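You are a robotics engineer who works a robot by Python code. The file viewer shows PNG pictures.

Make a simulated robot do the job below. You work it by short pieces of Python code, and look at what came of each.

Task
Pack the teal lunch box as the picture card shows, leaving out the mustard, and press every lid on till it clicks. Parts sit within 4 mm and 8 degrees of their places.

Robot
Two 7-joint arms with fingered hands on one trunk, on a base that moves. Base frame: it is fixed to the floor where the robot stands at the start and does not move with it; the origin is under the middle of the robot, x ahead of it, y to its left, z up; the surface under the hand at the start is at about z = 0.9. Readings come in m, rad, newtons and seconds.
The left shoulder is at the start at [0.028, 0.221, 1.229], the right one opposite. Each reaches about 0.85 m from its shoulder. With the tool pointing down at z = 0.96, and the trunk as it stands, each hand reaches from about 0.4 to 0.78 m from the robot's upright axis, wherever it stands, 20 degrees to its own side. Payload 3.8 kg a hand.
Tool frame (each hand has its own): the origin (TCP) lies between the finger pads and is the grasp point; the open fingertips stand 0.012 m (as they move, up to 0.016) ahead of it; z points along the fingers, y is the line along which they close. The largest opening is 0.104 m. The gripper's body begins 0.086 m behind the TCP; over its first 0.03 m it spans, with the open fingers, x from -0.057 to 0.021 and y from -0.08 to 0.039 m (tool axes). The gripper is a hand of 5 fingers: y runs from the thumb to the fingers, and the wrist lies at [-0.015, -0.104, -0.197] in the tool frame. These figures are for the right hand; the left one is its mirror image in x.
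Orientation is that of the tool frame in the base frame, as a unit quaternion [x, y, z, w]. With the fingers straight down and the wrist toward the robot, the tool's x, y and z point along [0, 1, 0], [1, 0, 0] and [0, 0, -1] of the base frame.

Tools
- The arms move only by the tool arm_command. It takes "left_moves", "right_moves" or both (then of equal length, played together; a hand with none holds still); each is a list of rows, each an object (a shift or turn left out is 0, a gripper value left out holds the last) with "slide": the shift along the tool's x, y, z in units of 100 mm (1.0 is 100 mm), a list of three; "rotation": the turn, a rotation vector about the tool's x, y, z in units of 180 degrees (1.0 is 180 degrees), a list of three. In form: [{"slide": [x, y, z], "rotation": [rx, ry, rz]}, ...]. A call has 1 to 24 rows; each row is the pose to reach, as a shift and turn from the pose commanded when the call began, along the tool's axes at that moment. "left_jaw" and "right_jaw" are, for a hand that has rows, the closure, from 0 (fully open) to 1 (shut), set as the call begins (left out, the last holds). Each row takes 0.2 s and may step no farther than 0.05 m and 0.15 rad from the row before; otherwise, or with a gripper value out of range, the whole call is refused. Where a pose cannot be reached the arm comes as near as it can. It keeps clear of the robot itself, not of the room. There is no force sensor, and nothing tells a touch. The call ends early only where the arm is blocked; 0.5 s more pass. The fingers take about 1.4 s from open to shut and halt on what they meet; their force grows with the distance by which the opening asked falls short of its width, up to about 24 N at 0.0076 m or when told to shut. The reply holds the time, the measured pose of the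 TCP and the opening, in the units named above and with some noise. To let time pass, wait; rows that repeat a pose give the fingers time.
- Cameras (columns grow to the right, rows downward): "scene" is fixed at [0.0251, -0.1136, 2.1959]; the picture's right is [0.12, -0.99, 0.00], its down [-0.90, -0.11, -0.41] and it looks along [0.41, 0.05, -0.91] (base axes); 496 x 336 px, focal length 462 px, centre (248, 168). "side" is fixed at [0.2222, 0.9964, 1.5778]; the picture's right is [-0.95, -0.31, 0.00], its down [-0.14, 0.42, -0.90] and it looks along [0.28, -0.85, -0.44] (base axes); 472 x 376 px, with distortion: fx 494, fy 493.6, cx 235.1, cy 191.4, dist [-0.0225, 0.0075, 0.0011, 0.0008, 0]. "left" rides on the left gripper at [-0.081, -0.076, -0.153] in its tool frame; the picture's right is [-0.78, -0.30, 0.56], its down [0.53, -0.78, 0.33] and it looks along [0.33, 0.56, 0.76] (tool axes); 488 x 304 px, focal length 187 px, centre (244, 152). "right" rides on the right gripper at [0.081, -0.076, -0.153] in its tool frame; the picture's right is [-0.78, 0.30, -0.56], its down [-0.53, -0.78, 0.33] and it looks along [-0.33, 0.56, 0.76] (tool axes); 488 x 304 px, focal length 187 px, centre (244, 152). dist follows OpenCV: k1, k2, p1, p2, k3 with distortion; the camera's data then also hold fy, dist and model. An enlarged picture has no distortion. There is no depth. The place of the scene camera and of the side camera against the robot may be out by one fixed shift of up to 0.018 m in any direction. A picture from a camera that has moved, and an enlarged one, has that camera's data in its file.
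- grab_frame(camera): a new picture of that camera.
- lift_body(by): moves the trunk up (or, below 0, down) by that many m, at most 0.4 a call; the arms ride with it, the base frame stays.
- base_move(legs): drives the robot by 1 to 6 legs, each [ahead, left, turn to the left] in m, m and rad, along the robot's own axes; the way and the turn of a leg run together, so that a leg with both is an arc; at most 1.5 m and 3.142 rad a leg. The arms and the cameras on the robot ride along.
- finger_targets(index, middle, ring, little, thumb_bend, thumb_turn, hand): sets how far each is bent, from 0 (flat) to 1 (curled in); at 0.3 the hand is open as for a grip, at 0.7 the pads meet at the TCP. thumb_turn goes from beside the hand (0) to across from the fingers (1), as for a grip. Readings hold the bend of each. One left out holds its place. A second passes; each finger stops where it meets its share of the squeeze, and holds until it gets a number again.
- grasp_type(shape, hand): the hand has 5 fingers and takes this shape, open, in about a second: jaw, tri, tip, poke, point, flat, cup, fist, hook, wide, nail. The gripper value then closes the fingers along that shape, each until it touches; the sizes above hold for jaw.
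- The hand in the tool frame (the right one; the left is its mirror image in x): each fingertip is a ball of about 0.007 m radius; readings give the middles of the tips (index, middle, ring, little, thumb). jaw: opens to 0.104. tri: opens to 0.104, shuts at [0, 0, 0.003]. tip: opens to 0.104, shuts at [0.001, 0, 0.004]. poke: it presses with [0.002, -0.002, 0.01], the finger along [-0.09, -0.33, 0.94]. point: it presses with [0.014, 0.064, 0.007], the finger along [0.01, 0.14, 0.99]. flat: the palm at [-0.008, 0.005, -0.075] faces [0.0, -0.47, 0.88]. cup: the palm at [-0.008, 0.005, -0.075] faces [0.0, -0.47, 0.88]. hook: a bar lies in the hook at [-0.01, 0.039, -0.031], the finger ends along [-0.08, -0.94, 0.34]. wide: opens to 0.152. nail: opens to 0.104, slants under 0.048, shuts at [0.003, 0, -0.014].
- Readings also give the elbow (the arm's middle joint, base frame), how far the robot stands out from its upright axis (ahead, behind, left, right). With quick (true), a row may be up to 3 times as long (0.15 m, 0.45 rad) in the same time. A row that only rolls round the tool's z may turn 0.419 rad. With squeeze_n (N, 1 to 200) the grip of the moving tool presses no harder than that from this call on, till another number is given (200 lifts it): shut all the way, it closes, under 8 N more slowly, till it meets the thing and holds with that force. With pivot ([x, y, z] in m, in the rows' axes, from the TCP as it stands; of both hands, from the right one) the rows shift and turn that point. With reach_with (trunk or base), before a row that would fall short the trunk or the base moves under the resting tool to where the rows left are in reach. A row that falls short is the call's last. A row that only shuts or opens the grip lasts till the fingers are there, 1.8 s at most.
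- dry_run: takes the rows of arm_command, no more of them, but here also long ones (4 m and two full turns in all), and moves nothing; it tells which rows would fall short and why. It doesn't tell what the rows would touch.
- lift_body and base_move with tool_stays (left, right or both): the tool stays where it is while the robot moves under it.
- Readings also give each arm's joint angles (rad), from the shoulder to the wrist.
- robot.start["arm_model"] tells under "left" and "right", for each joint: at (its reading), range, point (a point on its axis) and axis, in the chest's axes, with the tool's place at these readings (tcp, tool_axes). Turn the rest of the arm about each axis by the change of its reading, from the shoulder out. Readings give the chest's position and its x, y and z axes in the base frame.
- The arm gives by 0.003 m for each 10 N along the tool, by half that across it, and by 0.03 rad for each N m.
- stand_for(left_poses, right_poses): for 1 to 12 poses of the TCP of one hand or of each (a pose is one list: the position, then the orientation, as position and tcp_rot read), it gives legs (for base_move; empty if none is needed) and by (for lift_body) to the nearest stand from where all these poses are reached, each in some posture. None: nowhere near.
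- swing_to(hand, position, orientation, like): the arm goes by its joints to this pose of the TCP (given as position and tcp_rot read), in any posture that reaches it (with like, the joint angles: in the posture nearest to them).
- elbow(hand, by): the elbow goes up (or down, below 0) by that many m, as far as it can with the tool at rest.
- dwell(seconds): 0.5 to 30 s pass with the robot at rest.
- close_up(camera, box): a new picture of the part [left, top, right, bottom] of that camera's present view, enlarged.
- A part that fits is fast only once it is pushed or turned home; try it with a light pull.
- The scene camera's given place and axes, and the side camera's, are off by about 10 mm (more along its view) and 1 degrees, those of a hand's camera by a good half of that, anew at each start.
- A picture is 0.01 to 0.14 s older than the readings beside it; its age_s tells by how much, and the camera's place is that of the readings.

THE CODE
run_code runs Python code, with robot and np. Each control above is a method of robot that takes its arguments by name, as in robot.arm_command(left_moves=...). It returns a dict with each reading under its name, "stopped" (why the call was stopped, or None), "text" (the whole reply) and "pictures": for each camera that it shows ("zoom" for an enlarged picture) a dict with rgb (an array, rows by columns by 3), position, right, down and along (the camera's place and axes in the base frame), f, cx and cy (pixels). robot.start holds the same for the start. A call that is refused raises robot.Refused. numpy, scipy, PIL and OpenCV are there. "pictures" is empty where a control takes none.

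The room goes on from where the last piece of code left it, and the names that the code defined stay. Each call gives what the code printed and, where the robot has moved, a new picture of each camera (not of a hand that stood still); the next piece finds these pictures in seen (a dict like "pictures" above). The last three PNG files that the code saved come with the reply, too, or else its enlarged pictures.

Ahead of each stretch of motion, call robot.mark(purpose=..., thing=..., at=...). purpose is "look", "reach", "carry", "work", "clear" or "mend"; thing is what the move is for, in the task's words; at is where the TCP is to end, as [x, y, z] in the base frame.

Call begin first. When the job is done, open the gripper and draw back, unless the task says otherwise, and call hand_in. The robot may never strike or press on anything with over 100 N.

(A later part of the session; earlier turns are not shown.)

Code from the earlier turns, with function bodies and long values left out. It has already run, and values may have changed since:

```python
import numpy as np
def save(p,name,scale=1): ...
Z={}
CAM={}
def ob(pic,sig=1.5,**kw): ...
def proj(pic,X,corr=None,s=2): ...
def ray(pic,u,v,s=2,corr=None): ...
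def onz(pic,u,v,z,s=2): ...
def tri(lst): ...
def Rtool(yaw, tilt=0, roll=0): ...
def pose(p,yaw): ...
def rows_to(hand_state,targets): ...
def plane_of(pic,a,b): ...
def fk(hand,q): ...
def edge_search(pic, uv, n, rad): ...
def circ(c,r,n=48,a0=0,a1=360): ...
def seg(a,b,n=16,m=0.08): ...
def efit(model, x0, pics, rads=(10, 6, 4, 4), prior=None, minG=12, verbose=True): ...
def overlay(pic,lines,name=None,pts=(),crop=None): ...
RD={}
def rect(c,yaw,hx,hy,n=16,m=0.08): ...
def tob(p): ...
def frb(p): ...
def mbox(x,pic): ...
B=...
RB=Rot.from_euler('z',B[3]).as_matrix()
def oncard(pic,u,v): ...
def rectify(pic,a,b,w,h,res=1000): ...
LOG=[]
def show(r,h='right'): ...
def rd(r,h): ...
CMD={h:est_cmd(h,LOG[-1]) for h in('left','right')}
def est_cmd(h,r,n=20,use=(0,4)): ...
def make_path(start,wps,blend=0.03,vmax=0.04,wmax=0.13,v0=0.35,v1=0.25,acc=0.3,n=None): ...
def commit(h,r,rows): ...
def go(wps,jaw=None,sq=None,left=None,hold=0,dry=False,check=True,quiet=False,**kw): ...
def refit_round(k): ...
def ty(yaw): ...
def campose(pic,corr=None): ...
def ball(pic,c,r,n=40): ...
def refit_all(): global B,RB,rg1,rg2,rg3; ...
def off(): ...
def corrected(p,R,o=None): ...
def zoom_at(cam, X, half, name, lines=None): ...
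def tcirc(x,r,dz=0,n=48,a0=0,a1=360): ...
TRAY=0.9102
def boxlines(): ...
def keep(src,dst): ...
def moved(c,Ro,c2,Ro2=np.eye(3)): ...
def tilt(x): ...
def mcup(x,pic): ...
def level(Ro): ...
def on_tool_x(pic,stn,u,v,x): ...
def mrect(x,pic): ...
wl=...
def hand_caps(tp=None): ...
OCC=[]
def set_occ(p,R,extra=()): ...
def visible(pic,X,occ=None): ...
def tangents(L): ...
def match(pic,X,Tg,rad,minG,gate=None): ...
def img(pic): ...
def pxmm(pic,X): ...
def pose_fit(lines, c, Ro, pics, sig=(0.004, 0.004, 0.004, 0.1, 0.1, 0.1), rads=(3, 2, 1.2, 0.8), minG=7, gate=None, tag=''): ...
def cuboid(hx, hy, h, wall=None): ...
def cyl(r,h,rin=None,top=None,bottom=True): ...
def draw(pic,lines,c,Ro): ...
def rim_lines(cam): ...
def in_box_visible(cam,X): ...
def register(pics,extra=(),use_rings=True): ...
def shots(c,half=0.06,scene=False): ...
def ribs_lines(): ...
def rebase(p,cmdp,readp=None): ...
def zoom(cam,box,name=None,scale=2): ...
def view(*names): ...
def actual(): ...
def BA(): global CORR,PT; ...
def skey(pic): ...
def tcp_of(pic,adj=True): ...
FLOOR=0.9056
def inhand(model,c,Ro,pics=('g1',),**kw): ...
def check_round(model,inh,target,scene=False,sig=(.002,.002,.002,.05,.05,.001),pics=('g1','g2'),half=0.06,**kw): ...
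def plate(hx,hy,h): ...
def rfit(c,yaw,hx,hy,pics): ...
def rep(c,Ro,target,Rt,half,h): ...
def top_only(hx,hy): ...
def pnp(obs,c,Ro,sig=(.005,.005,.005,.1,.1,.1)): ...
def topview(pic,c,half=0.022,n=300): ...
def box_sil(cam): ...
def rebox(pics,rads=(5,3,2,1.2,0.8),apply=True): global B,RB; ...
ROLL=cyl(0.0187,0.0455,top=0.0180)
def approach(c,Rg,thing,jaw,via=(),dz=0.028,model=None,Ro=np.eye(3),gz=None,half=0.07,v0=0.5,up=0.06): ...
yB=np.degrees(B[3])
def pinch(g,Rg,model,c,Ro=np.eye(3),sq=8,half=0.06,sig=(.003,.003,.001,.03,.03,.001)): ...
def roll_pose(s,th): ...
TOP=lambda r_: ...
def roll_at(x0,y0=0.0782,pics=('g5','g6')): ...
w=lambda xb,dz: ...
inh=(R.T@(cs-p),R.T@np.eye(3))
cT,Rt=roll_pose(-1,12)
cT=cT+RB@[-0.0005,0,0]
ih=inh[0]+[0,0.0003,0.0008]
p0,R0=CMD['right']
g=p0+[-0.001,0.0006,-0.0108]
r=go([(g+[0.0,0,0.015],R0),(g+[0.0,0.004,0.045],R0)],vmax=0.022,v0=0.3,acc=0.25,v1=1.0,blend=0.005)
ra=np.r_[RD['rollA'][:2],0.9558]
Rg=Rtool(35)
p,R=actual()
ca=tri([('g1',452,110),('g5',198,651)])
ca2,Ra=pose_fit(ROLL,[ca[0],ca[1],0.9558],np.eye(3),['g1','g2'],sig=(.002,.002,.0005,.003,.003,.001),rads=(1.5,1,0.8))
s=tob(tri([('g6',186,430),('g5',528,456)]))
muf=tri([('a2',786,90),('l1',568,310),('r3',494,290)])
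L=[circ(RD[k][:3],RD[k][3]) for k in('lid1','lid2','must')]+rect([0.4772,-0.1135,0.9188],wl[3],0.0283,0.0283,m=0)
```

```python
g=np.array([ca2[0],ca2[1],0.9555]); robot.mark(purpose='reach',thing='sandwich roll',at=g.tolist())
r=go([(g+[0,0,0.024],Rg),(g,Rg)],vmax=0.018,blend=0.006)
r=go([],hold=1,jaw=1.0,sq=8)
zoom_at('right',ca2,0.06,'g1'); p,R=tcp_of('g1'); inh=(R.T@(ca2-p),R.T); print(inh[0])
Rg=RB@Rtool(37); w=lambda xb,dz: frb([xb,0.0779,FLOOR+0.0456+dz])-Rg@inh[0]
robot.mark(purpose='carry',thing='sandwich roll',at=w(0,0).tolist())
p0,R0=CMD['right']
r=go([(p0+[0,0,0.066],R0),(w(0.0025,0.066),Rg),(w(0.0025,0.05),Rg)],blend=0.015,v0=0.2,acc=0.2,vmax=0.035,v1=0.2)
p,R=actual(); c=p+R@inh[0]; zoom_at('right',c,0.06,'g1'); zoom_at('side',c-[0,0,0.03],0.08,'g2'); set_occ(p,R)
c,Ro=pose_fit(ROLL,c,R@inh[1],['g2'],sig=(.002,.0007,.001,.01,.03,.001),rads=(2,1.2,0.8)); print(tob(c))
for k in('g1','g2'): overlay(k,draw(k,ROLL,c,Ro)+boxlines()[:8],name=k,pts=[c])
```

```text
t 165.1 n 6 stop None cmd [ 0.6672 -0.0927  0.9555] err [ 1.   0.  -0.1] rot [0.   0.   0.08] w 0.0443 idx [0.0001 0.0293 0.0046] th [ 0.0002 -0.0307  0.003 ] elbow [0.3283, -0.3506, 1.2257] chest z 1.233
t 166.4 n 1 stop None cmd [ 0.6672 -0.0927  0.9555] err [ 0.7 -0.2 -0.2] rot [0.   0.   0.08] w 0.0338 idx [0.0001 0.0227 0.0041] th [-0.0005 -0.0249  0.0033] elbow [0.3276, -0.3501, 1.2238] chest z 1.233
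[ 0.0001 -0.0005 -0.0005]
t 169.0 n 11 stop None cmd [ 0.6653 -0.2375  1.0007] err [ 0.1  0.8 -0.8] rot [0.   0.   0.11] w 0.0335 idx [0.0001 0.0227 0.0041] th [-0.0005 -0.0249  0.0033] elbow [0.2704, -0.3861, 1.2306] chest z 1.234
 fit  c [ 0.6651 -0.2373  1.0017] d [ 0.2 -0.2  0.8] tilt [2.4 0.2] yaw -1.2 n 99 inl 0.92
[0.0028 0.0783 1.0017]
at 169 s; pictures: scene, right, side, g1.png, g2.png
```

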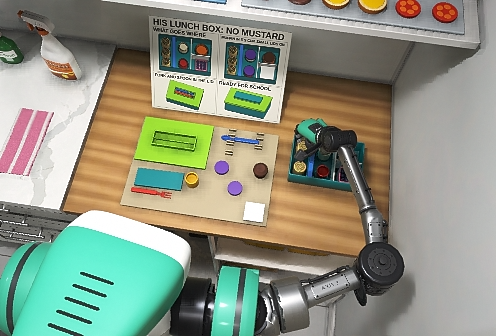

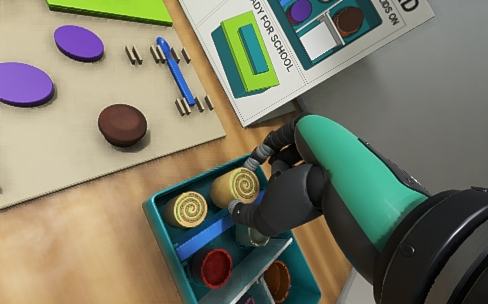

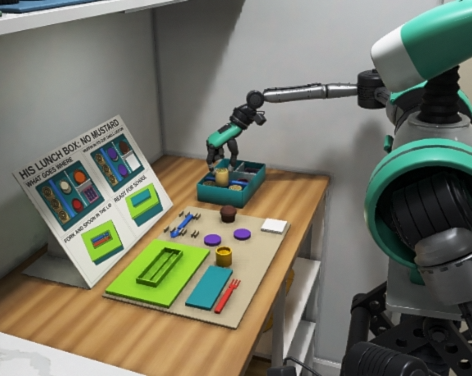

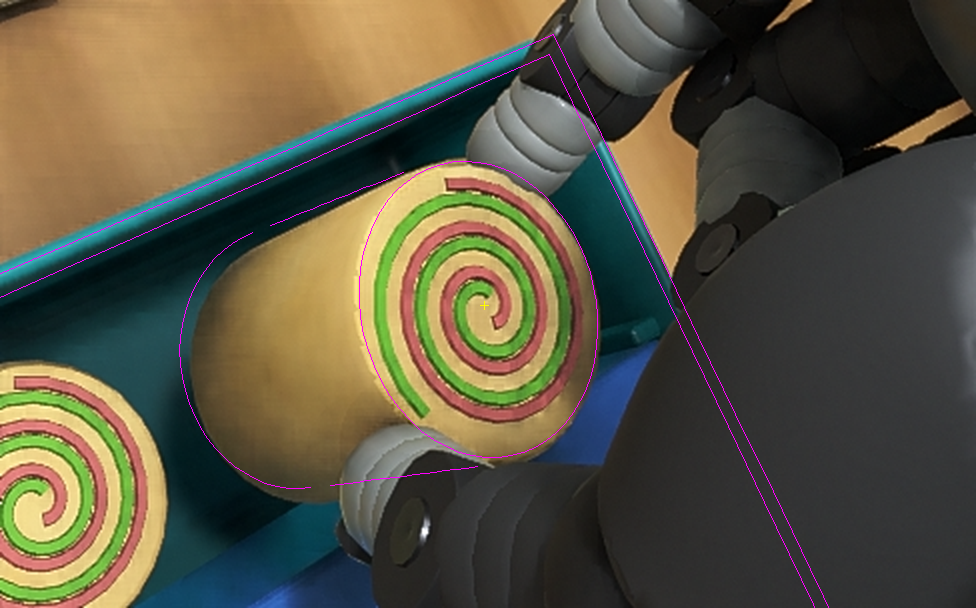

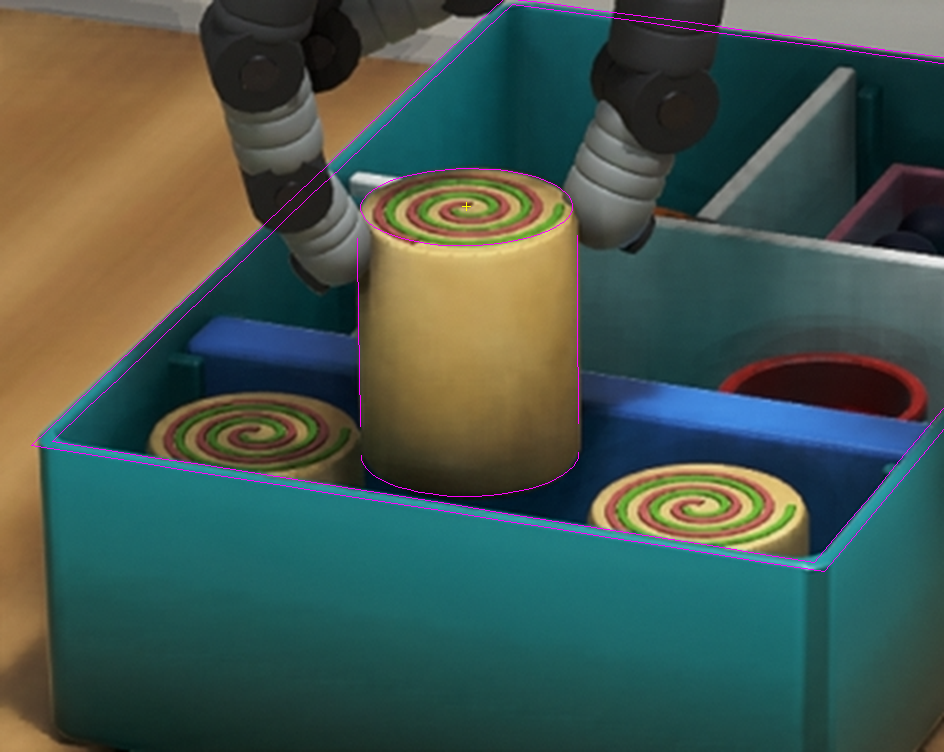

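```python
p0,R0=CMD['right']; base=p0+RB@np.array([-0.0028,-0.0002,0]); base[2]=p0[2]-(1.0014-FLOOR-0.0456)
W=lambda xb,dz: base+RB@np.array([xb,0,dz])
robot.mark(purpose='work',thing='sandwich roll',at=W(-0.0066,0.016).tolist())
r=go([(W(0.0025,0.016),R0),(W(-0.0066,0.016),R0)],vmax=0.009,blend=0.002,v1=0.2)
robot.mark(purpose='carry',thing='sandwich roll',at=W(0,0).tolist())
r=go([(W(0,0.016),R0),(W(0,0.004),R0)],vmax=0.007,blend=0.002)
p,R=actual(); c=p+R@inh[0]; zoom_at('right',c,0.07,'g1'); zoom_at('side',c,0.08,'g2')
for k in('g1','g2'): overlay(k,[circ(frb([s*0.0438,0.0782,FLOOR+0.0458+0.004*(s==0)]),0.018) for s in(1,0,-1)]+boxlines()[:8],name=k)
```

```text
t 170.9 n 8 stop None cmd [ 0.6559 -0.2371  0.9665] err [ 1.2 -1.  -0.8] rot [-0.16 -0.05  0.11] w 0.0335 idx [0.0001 0.0227 0.0041] th [-0.0005 -0.0249  0.0033] elbow [0.263, -0.3921, 1.2242] chest z 1.2321
t 172.4 n 6 stop None cmd [ 0.6624 -0.2375  0.9545] err [ 0.3 -1.3 -0.1] rot [-0.16 -0.05  0.11] w 0.0335 idx [0.0001 0.0227 0.0041] th [-0.0005 -0.0249  0.0033] elbow [0.2717, -0.3881, 1.2216] chest z 1.2321
at 172 s; pictures: scene, right, side, g1.png, g2.png
```

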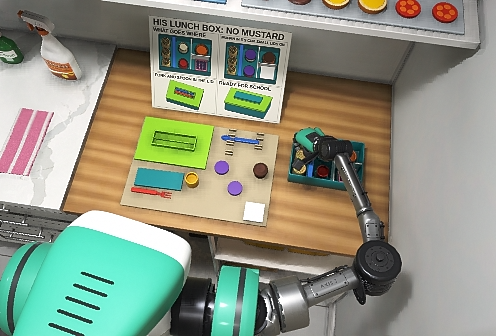

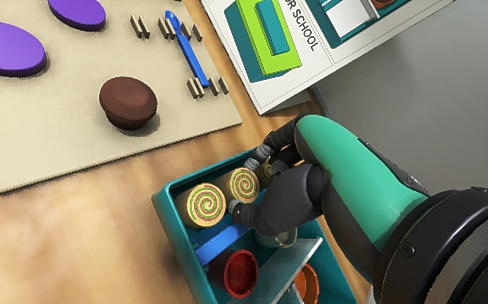

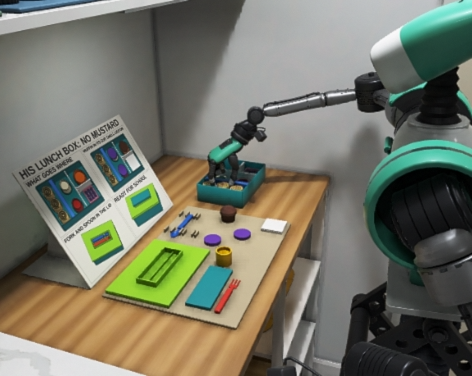

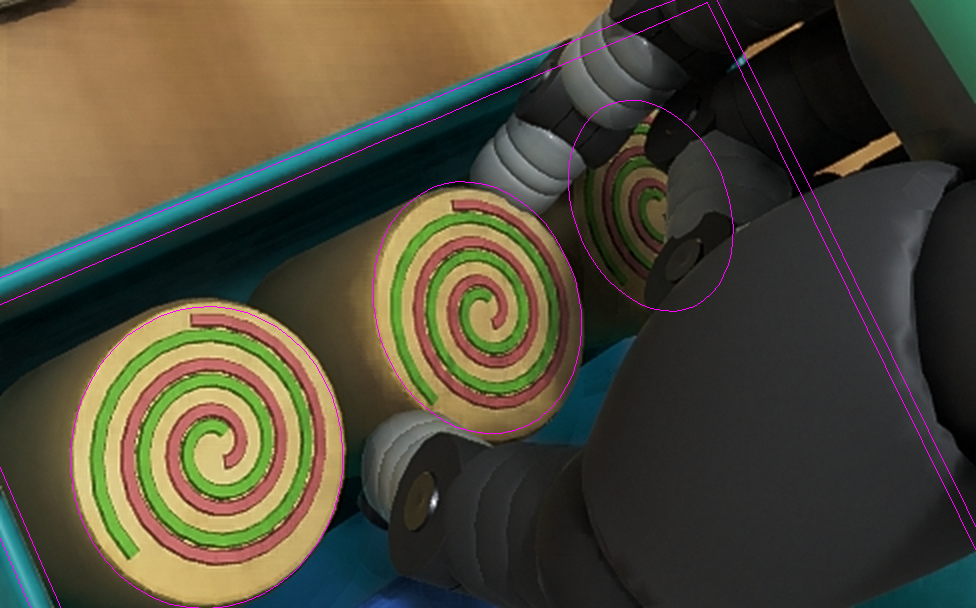

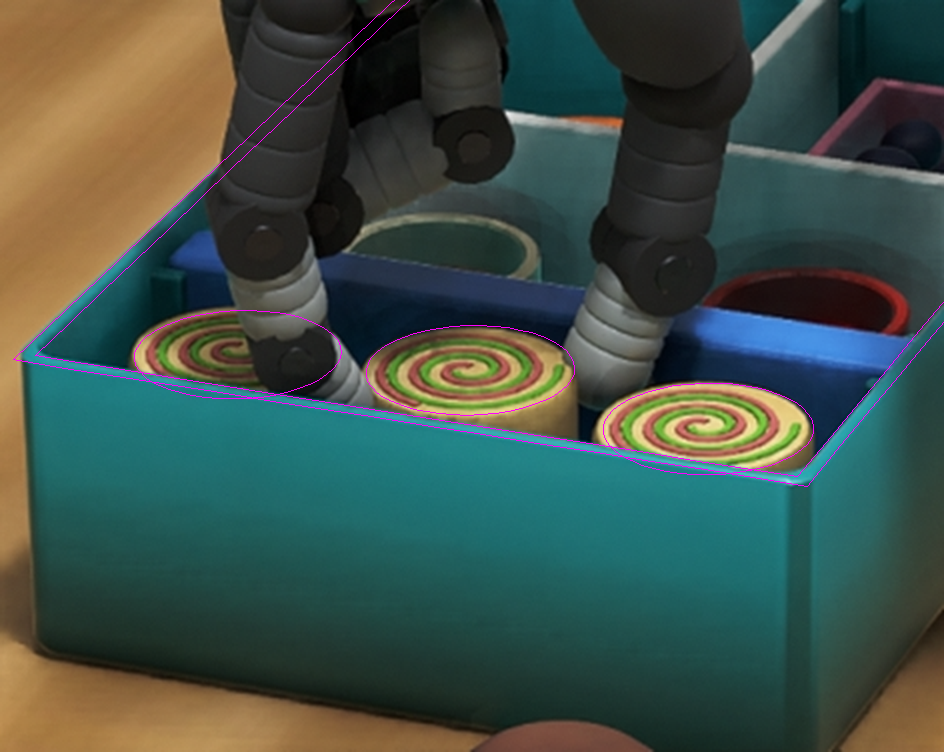

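```python
p0,R0=CMD['right']; g=p0+[0.0002,0.0002,-0.0025]
r=go([(g,R0)],vmax=0.005)
robot.mark(purpose='clear',thing='sandwich roll',at=(g+[0,0,0.05]).tolist())
r=go([],hold=1,jaw=0.64)
r=go([(g+[0,0,0.015],R0),(g+[0,0.004,0.045],R0)],vmax=0.02,v0=0.2,acc=0.25,v1=1.0,blend=0.005)
def MUF(cam):
    # origin at the middle of the cap's band (26 mm over its foot)
    az=np.degrees(np.arctan2(cam[1],cam[0])); L=[circ([0,0,0.002],0.0223,24,az+70,az+125),circ([0,0,0.002],0.0223,24,az-125,az-70),circ([0,0,-0.026],0.0178,24,az-65,az+65),circ([0,0,-0.003],0.0222,24,az-70,az+70)]
    return L
zoom_at('side',muf,0.06,'g2'); zoom_at('scene',muf,0.08,'g4'); OCC[:]=[]
cm,_=pose_fit(MUF,[muf[0],muf[1],TRAY+0.026],np.eye(3),['g2','g4','l1','r3'],sig=(.003,.003,.001,.002,.002,.001))
overlay('g2',draw('g2',MUF,cm,np.eye(3)),name='g2')
Rg=Rtool(-48)
c,Ro=approach(cm,Rg,'muffin',0.50,model=MUF,gz=cm[2]+0.001+0.0035,dz=0.035,up=0.065)
zoom('scene',[285,125,375,190],'g6'); overlay('g6',[circ(frb([s*0.0438,0.0782,FLOOR+0.0458]),0.018) for s in(1,0,-1)]+boxlines()[:4],name='g6')
```

```text
t 173.1 n 2 stop None cmd [ 0.6626 -0.2373  0.952 ] err [0.8 0.2 0.4] rot [-0.16 -0.05  0.11] w 0.0335 idx [0.0001 0.0227 0.0041] th [-0.0005 -0.0249  0.0033] elbow [0.2748, -0.3854, 1.2201] chest z 1.2321
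t 174.4 n 1 stop None cmd [ 0.6626 -0.2373  0.952 ] err [0.5 0.  0.5] rot [-0.05 -0.1   0.06] w 0.0367 idx [0.0002 0.0248 0.0039] th [-0.0003 -0.0276  0.003 ] elbow [0.2715, -0.3874, 1.2191] chest z 1.2321
t 175.7 n 4 stop None cmd [ 0.6626 -0.2333  0.997 ] err [-0.5 -0.4  1.3] rot [-0.16 -0.05  0.11] w 0.0378 idx [0.     0.026  0.0041] th [-0.0008 -0.0254  0.0032] elbow [0.2657, -0.3883, 1.2316] chest z 1.2321
 fit  c [ 0.6069 -0.1188  0.9352] d [ 2.1 -0.5 -1. ] tilt [0.  1.6] yaw 0.0 n 310 inl 0.75
t 178.9 n 14 stop None cmd [ 0.6069 -0.1188  0.9747] err [ 0.1  0.2 -1.2] rot [-0.11 -0.04 -0.16] w 0.0513 idx [0.0006 0.0327 0.0037] th [ 0.0007 -0.0348  0.0028] elbow [0.3574, -0.3286, 1.2328] chest z 1.23
 fit muffin c [ 0.6075 -0.1163  0.9386] d [0.5 2.5 3.4] tilt [-0.  0.] yaw 0.0 n 67 inl 0.99
at 179 s; pictures: scene, right, side, g2.png, g1.png, g6.png
```

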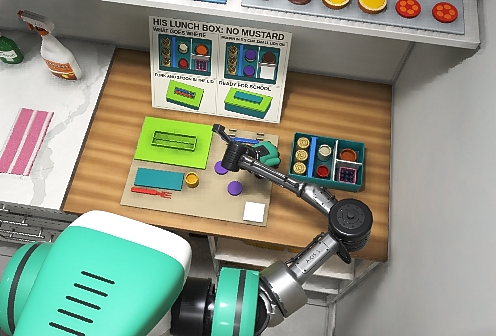

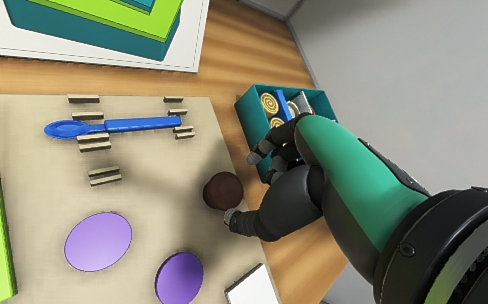

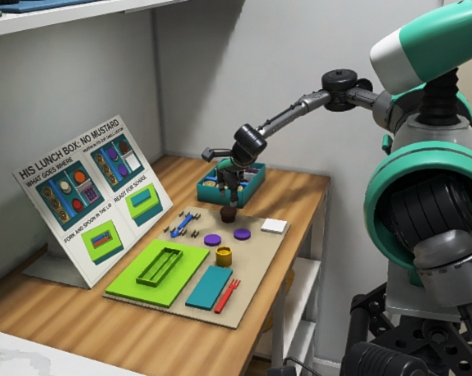

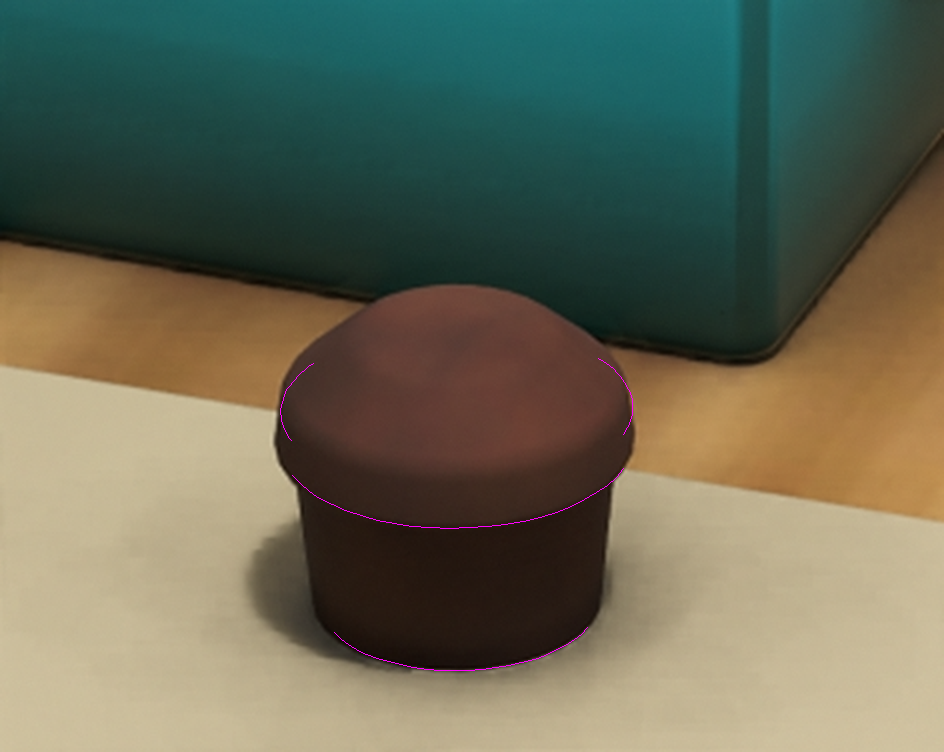

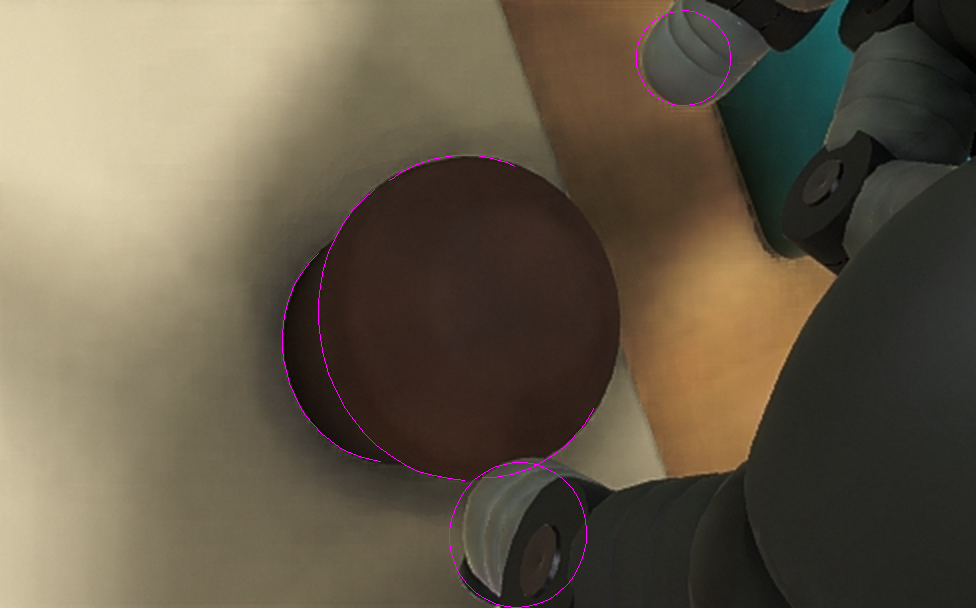

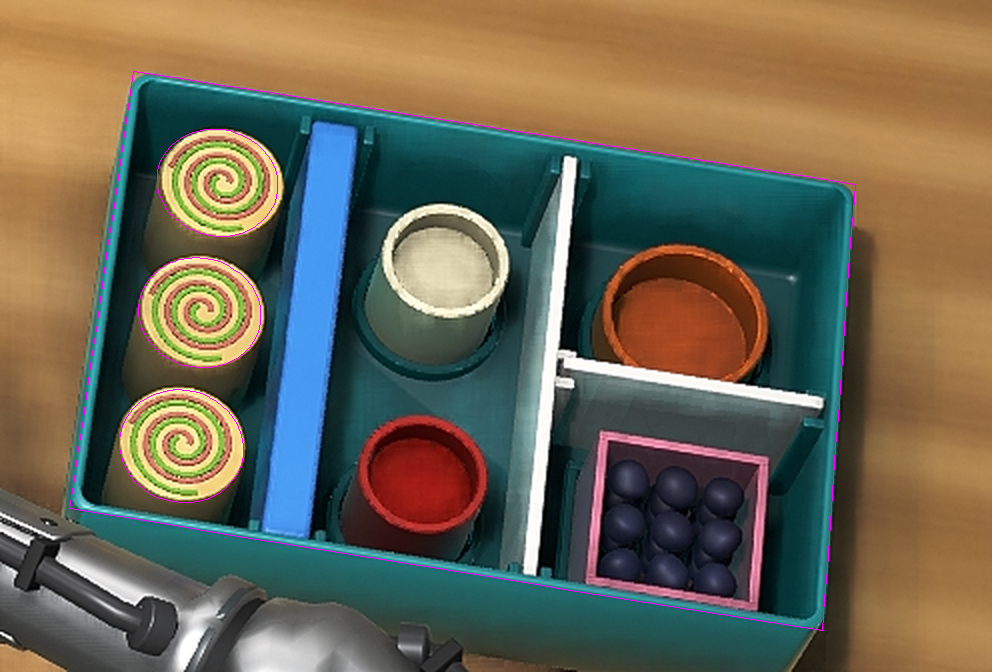

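```python
keep('g6','bx2'); zoom('side',[185,145,275,215],'g5'); OCC[:]=[]
POS={}
for k,c0_,r_,ri,z,pics in(('cup',[0.0367,-0.0677],0.0248,0.0218,FLOOR+0.0213,['bx2']),('may',[0.036,0.007],0.0189,0.0158,FLOOR+0.035,['bx2']),('ket',[-0.036,0.007],0.0189,0.0158,FLOOR+0.035,['bx2'])):
    cc,_=pose_fit(lambda cam:[circ([0,0,0],r_,60),circ([0,0,0],ri,60)],frb([*c0_,z]),np.eye(3),pics,sig=(.003,.003,.00005,.0003,.0003,.001),rads=(1.5,1,0.8),tag=k); POS[k]=tob(cc); print(POS[k])
g=np.array([0.6069,-0.1186,0.9397])
r=go([(g,Rg)],vmax=0.016); r=go([],hold=1,jaw=1.0,sq=6)
p,R=actual(); mc=np.array([0.6069,-0.1188,TRAY]); inh=(R.T@(mc-p),R.T); print(inh[0])
mufP=frb([POS['cup'][0],POS['cup'][1],FLOOR+0.003]); Rg=Rtool(yB-48,-3,0); print('wrist dir',Rg@[0,0,-1]); g=mufP-Rg@inh[0]
robot.mark(purpose='carry',thing='muffin',at=g.tolist())
p0,R0=CMD['right']
r=go([(p0+[0,0,0.065],R0),(g+[0,0,0.068],Rg),(g+[0,0,0.024],Rg)],blend=0.018,v0=0.2,acc=0.2,vmax=0.035,v1=0.2)
p,R=actual(); c=p+R@inh[0]; Ro=R@inh[1]; zoom_at('right',c+[0,0,0.02],0.07,'g1'); zoom_at('side',c+[0,0,0.03],0.07,'g2')
for k in('g1','g2'): overlay(k,draw(k,MUF,c+Ro@[0,0,0.0255],Ro)+boxlines()[:8]+[circ(frb(POS['cup']),0.0248),circ(frb(POS['cup']),0.0218)],name=k)
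print((c-mufP)*1000)
```

```text
fit cup c [ 0.6901 -0.3841  0.9269] d [-0.1  0.9  0. ] tilt [-0. -0.] yaw -0.0 n 100 inl 0.92
[ 0.0365 -0.0668  0.9269]
 fit may c [ 0.6938 -0.3099  0.9406] d [-0.2  0.5  0. ] tilt [-0. -0.] yaw -0.0 n 120 inl 0.97
[0.0358 0.0075 0.9406]
 fit ket c [ 0.6232 -0.306   0.9406] d [1.1 0.1 0. ] tilt [-0. -0.] yaw -0.0 n 120 inl 0.88
[-0.0349  0.0072  0.9406]
t 180.2 n 5 stop None cmd [ 0.6069 -0.1186  0.9397] err [-0.4  1.2 -1.4] rot [-0.11 -0.04 -0.16] w 0.0513 idx [0.0006 0.0327 0.0037] th [ 0.0007 -0.0348  0.0028] elbow [0.3625, -0.3222, 1.2191] chest z 1.2302
t 181.6 n 1 stop None cmd [ 0.6069 -0.1186  0.9397] err [-0.4  1.3 -1. ] rot [-0.07 -0.15 -0.16] w 0.039 idx [0.0006 0.026  0.0045] th [ 0.0003 -0.0286  0.0031] elbow [0.3625, -0.3222, 1.2191] chest z 1.2302
[-0.0007  0.0004  0.029 ]
wrist dir [-0.0326  0.0409  0.9986]
t 185.3 n 16 stop None cmd [ 0.6894 -0.3822  0.9616] err [ 2.   0.8 -1. ] rot [ 0.02 -0.16 -0.  ] w 0.0385 idx [0.     0.0259 0.0044] th [ 0.001  -0.0279  0.0035] elbow [0.2922, -0.3757, 1.226] chest z 1.2333
[ 0.9009  0.4489 23.4457]
at 185 s; pictures: scene, right, side, g1.png, g2.png
```

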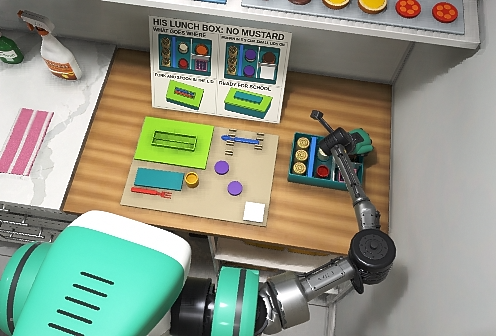

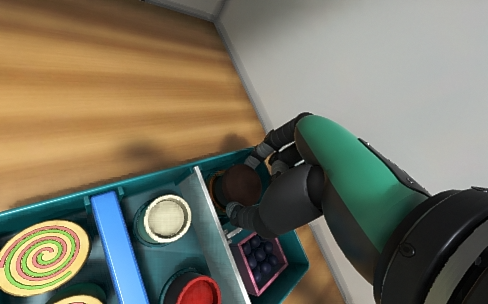

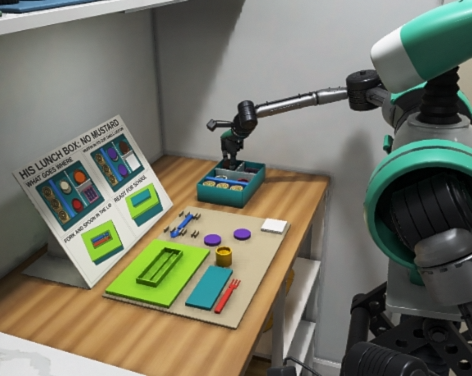

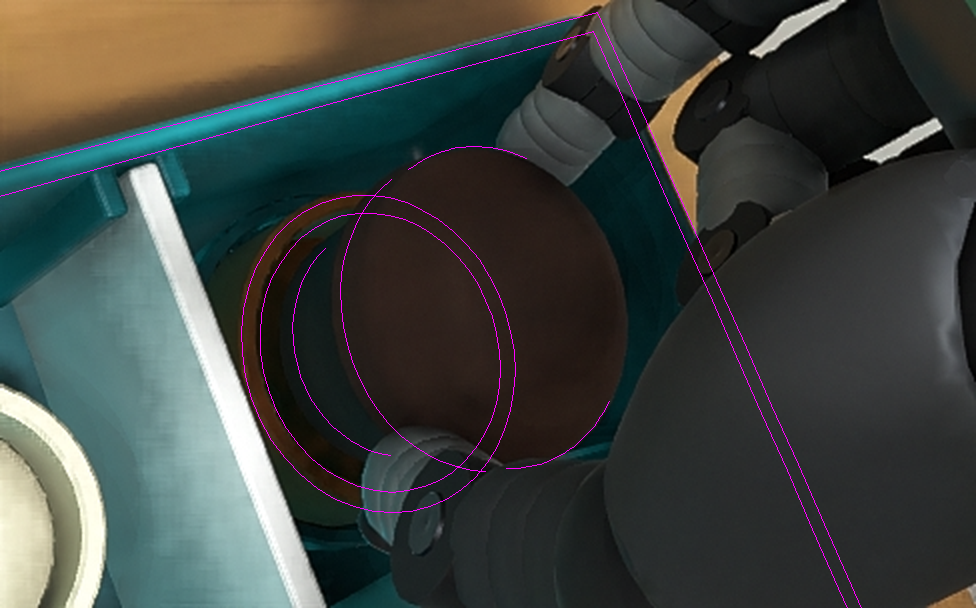

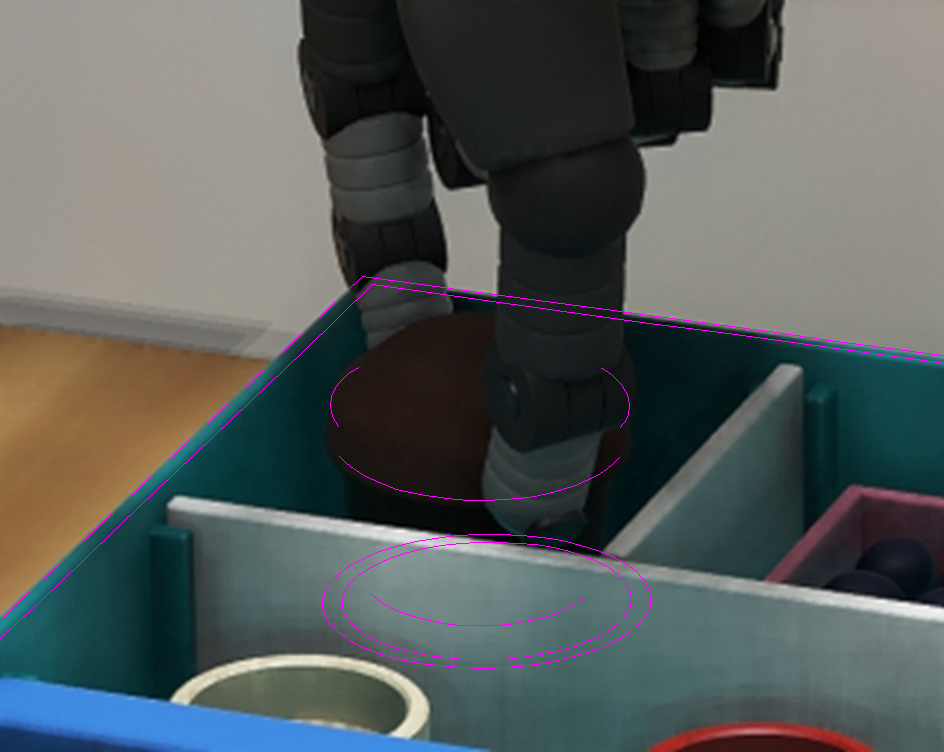

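```python
p0,R0=CMD['right']; g=p0+[-0.001,-0.0002,-0.0213]
r=go([(g+[0,0,0.017],R0),(g,R0)],vmax=0.009,blend=0.002); print(r['right_fingertips'][0],r['right_fingertips'][4])
robot.mark(purpose='clear',thing='muffin',at=(g+[0,0,0.06]).tolist())
r=go([],hold=1,jaw=0.585)
r=go([(g+[0,0,0.02],R0),(g+[-0.002,0.003,0.055],R0)],vmax=0.02,v0=0.2,acc=0.25,v1=1.0,blend=0.005)
LID=cyl(0.0222,0.009)
l1=RD['lid1'][:3].copy(); Rg=Rtool(-45)
c,Ro=approach(l1,Rg,'purple lid',0.5,via=[(g+[-0.02,0.05,0.07],Rg)],model=LID,gz=0.9208,dz=0.022,up=0.075)
zoom('scene',[285,125,375,190],'g6'); zoom('side',[185,145,275,215],'g5'); rebox(['g5','g6'],rads=(3,2,1.2,0.8))
for k in('g5','g6'): overlay(k,draw(k,MUF,frb([0.0367,-0.0677,FLOOR+0.003+0.0255]),np.eye(3))+boxlines()[:4],name=k)
```

```text
t 186.6 n 5 stop None cmd [ 0.6884 -0.3824  0.9403] err [1.  0.4 1.7] rot [ 0.06 -0.27 -0.  ] w 0.0384 idx [0.     0.0259 0.0044] th [-0.0003 -0.0273  0.003 ] elbow [0.295, -0.3715, 1.2212] chest z 1.2333
[0.0, 0.0259, 0.0044] [-0.0003, -0.0273, 0.003]
t 187.3 n 1 stop None cmd [ 0.6884 -0.3824  0.9403] err [1.1 0.5 1.5] rot [ 0.2   0.03 -0.  ] w 0.0409 idx [-0.0002  0.0288  0.0041] th [-0.0003 -0.0273  0.003 ] elbow [0.295, -0.3715, 1.2212] chest z 1.2333
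t 188.9 n 5 stop None cmd [ 0.6864 -0.3794  0.9953] err [ 1.1 -1.8  2.3] rot [ 0.17 -0.23 -0.04] w 0.0422 idx [-0.0003  0.0289  0.0042] th [-0.0002 -0.0299  0.0028] elbow [0.2898, -0.374, 1.2392] chest z 1.2352
t 192.8 n 14 stop None cmd [0.6098 0.0005 0.9428] err [ 1.9 -1.2 -0.4] rot [-0.11 -0.04  0.03] w 0.0506 idx [0.0003 0.0339 0.0027] th [ 0.0003 -0.033   0.0029] elbow [0.416, -0.2408, 1.2159] chest z 1.2341
 fit purple lid c [0.6092 0.0004 0.9194] d [-0.7 -0.1 -0. ] tilt [-0.  0.] yaw -0.0 n 66 inl 0.98
 fit box c [ 0.6573 -0.3148  0.9591] d [-0.3  0.5  0.3] tilt [-0.  -0.2] yaw -3.4 n 317 inl 0.90
at 193 s; pictures: scene, right, side, g1.png, g5.png, g6.png
```

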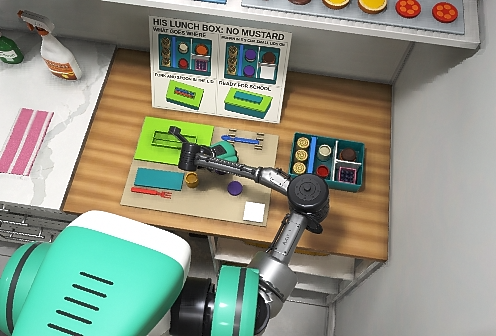

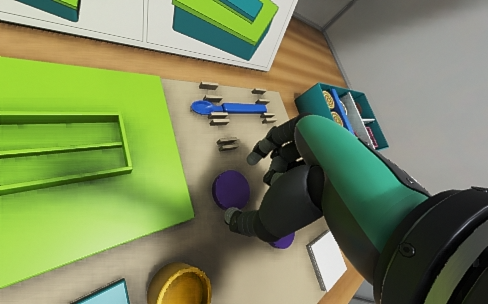

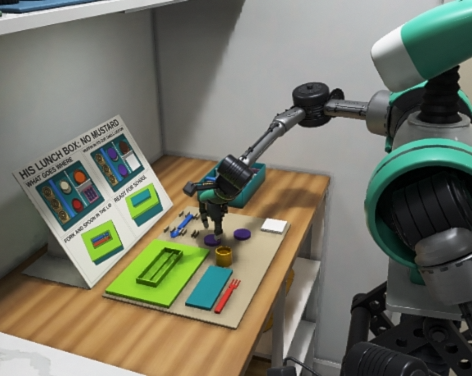

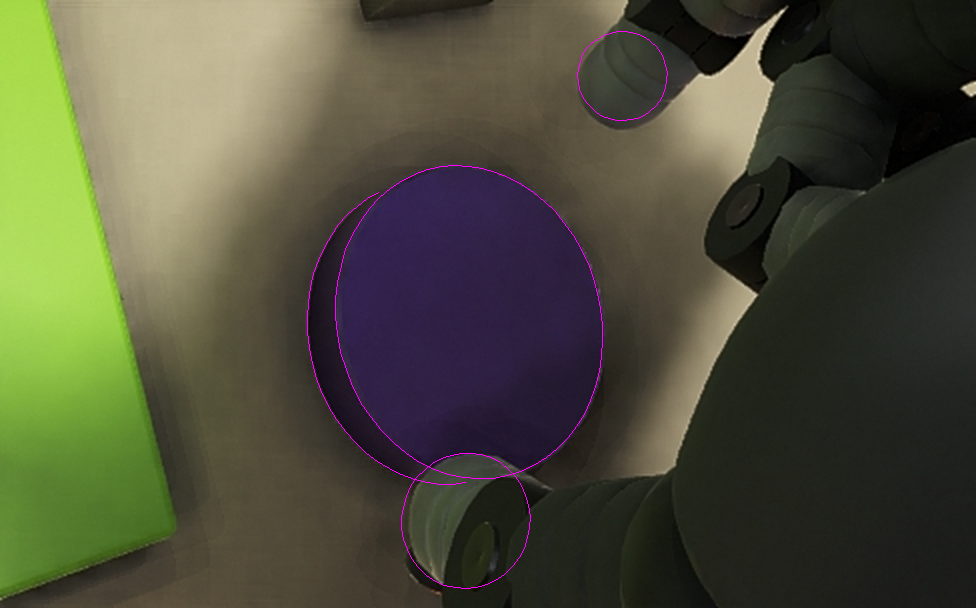

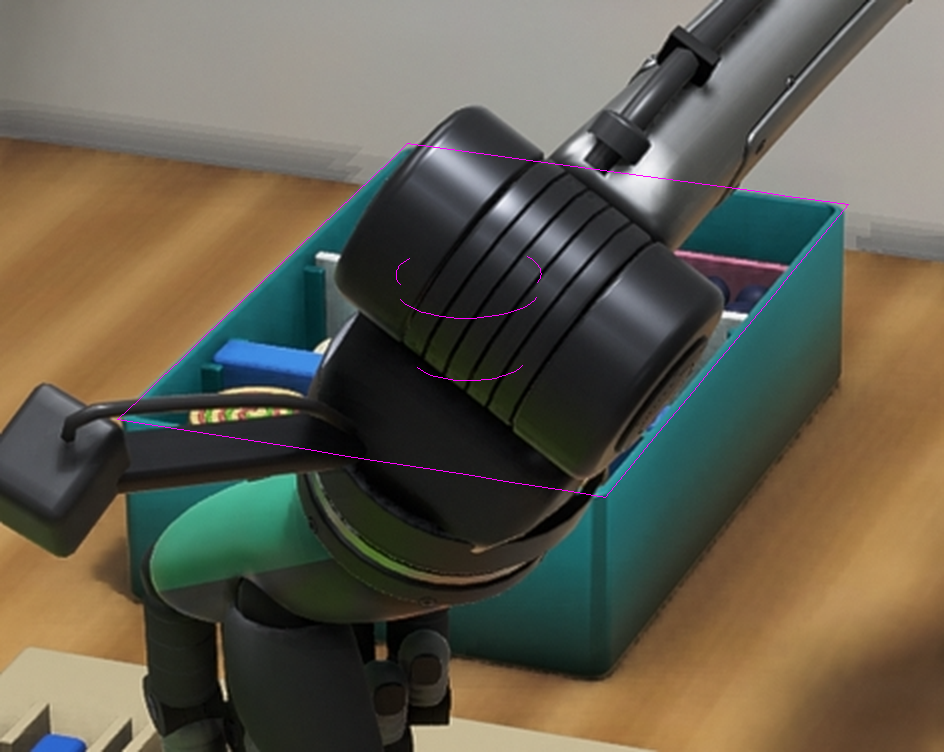

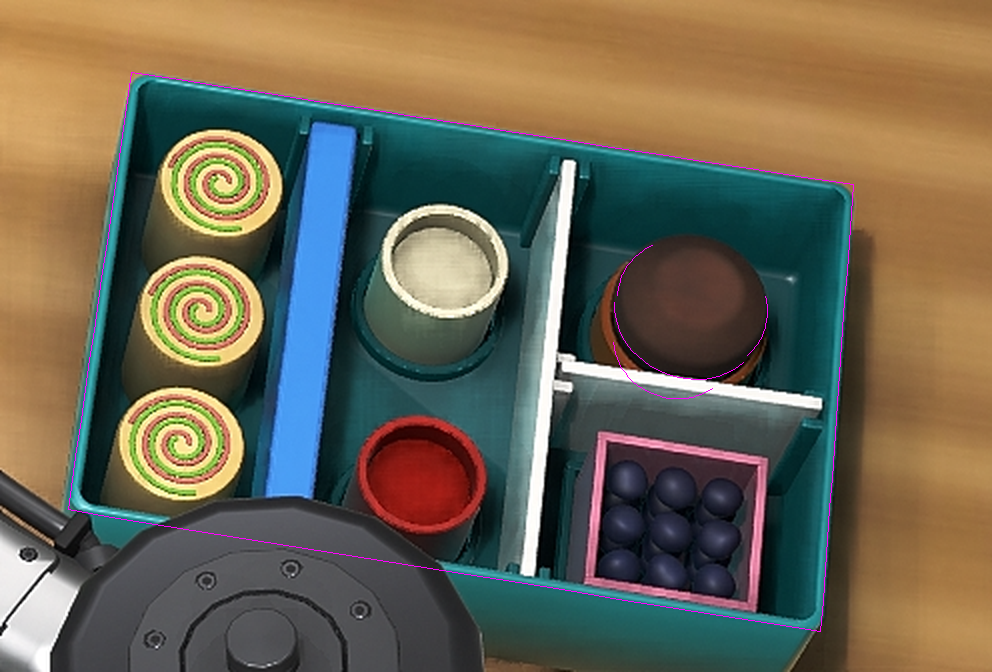

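```python
import inspect
for cam in ('scene','side','right'):
    Z['o'+cam]=robot.grab_frame(camera=cam)['pictures'][cam]; CAM['o'+cam]=cam
view('oscene','oside','oright')
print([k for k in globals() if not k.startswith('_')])
```

```text
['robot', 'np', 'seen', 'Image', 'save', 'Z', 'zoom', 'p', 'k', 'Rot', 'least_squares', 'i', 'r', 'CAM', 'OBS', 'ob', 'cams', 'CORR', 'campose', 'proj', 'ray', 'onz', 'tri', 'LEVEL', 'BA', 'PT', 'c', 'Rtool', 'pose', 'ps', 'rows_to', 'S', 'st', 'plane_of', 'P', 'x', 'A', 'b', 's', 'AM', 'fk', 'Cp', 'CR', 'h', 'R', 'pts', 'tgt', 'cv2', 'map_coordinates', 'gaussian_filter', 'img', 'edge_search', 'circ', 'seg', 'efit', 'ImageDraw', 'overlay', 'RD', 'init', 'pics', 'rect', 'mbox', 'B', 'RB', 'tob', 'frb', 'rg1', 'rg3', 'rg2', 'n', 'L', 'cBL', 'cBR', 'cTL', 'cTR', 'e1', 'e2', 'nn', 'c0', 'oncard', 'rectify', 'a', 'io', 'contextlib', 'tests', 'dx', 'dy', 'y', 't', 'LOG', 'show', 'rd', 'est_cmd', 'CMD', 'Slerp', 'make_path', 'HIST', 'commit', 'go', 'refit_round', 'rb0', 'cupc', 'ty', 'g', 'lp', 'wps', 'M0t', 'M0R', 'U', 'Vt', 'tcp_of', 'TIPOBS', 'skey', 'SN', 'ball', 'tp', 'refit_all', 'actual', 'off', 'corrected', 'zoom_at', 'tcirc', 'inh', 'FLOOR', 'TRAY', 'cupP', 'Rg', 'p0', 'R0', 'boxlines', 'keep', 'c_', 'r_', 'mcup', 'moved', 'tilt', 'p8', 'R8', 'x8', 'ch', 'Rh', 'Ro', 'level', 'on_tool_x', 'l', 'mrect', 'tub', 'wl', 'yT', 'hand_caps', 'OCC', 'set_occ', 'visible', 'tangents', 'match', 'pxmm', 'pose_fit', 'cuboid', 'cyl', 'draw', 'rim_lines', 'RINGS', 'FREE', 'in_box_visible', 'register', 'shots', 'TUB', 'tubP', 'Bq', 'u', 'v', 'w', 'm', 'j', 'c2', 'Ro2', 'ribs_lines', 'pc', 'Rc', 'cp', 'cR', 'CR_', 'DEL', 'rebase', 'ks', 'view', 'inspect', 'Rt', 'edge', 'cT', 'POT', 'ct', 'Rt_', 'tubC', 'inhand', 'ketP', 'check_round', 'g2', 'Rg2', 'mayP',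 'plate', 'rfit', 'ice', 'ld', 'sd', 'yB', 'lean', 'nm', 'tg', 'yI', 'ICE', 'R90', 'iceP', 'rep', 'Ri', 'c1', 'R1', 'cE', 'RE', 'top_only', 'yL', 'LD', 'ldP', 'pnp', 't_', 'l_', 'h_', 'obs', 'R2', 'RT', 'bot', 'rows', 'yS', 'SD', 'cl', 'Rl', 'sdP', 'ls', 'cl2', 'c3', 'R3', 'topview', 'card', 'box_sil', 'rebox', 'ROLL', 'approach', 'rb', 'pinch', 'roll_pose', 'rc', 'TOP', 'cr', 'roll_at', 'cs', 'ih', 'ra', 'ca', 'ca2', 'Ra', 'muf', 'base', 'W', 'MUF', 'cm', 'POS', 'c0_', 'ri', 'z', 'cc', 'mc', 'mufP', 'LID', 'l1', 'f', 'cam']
at 193 s; pictures: oscene.png, oside.png, oright.png
```

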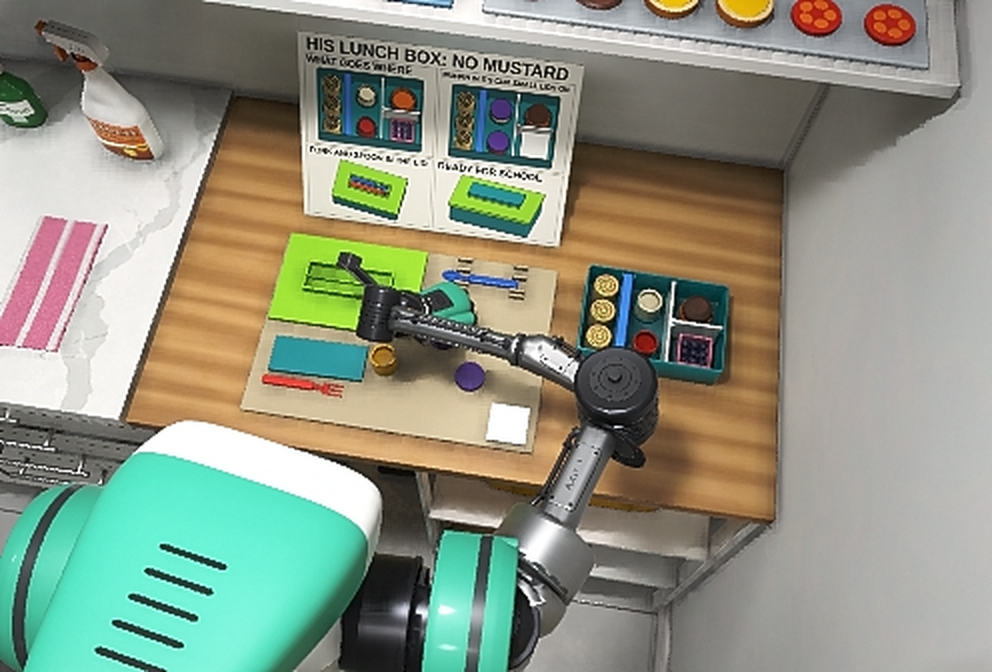

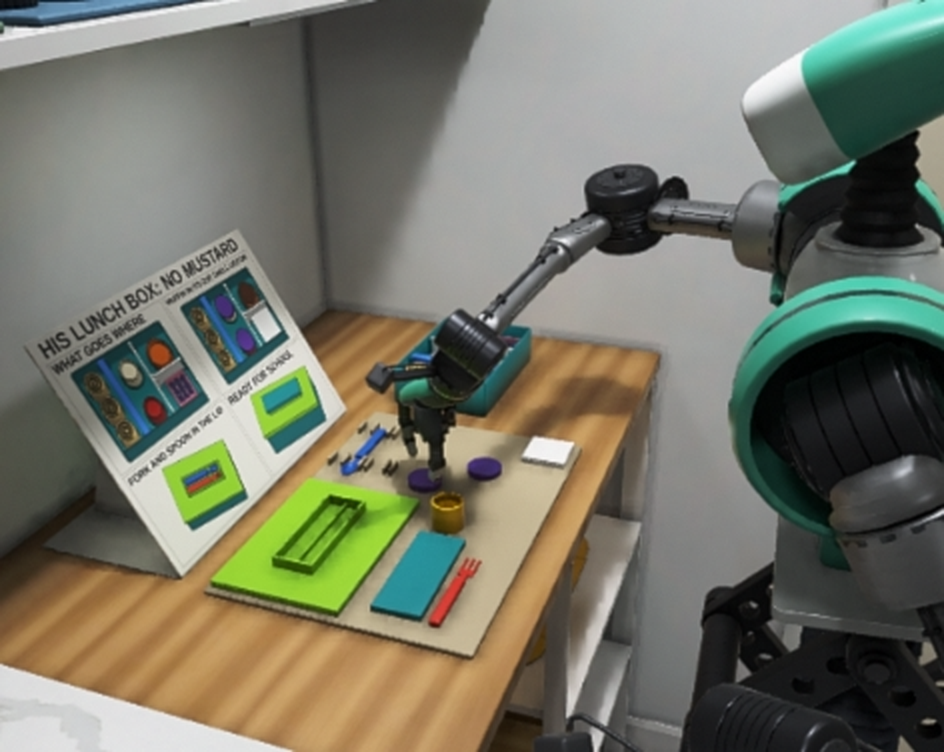

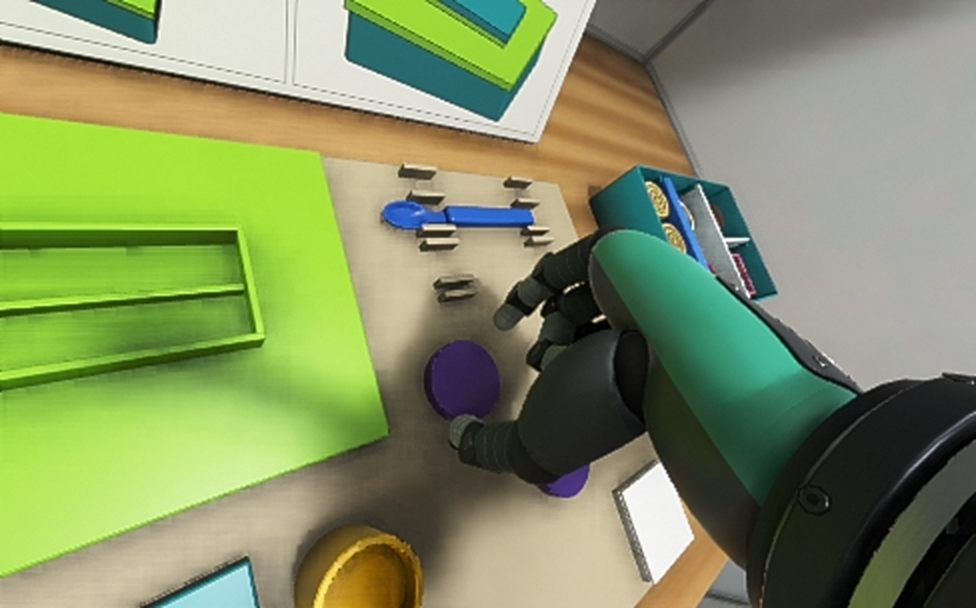

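```python
zoom('side',[185,145,275,215],'g5'); zoom('scene',[285,125,375,190],'g6')
OCC[:]=[]
print(B)
rebox(['g6'],apply=False)
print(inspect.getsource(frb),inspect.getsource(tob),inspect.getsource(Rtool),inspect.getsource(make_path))
for k in('may','ket'):
    c_,R_=pose_fit(TOP(0.0189),frb(POS[k]),np.eye(3),['g6'],sig=(.003,.003,.0001,.001,.001,.001),tag=k); print(tob(c_))
overlay('g6',boxlines()+[circ(frb(POS[k]),0.0189,40) for k in('may','ket')],name='g6')
zoom('scene',[145,10,295,125],'card'); view('card')
zoom_at('right',c,0.05,'g1'); overlay('g1',draw('g1',LID,c,np.eye(3)),name='g1')
```

```text
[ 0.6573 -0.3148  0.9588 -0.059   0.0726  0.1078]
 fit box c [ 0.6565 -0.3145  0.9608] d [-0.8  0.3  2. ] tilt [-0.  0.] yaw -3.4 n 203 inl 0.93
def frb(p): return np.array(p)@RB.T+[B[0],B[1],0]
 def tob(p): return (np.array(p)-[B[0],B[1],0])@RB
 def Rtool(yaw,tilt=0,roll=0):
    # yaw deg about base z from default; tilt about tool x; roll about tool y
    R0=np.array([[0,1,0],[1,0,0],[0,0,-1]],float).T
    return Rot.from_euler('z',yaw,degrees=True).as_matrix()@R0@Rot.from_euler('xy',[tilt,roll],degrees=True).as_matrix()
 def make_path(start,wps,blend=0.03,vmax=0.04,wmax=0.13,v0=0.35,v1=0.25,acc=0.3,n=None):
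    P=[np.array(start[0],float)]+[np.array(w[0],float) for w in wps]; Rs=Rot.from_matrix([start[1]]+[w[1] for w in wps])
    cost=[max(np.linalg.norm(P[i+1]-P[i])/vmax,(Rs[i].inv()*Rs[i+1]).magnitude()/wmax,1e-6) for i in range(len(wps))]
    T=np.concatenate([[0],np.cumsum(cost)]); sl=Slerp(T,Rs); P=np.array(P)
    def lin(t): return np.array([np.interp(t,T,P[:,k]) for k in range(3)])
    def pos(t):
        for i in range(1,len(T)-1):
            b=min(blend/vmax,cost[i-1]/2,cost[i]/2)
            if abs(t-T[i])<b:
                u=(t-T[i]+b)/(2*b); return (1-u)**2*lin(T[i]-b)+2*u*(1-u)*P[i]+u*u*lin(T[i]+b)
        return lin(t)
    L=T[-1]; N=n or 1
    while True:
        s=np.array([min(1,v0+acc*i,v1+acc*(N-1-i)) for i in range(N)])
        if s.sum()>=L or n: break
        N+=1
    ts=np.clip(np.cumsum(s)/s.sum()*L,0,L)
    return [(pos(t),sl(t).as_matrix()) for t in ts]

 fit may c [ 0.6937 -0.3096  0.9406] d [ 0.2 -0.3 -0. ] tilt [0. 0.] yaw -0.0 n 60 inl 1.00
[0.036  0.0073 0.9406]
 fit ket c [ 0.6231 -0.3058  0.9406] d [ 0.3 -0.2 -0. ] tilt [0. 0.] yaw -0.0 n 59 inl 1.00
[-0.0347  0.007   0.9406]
at 193 s; pictures: g6.png, card.png, g1.png
```

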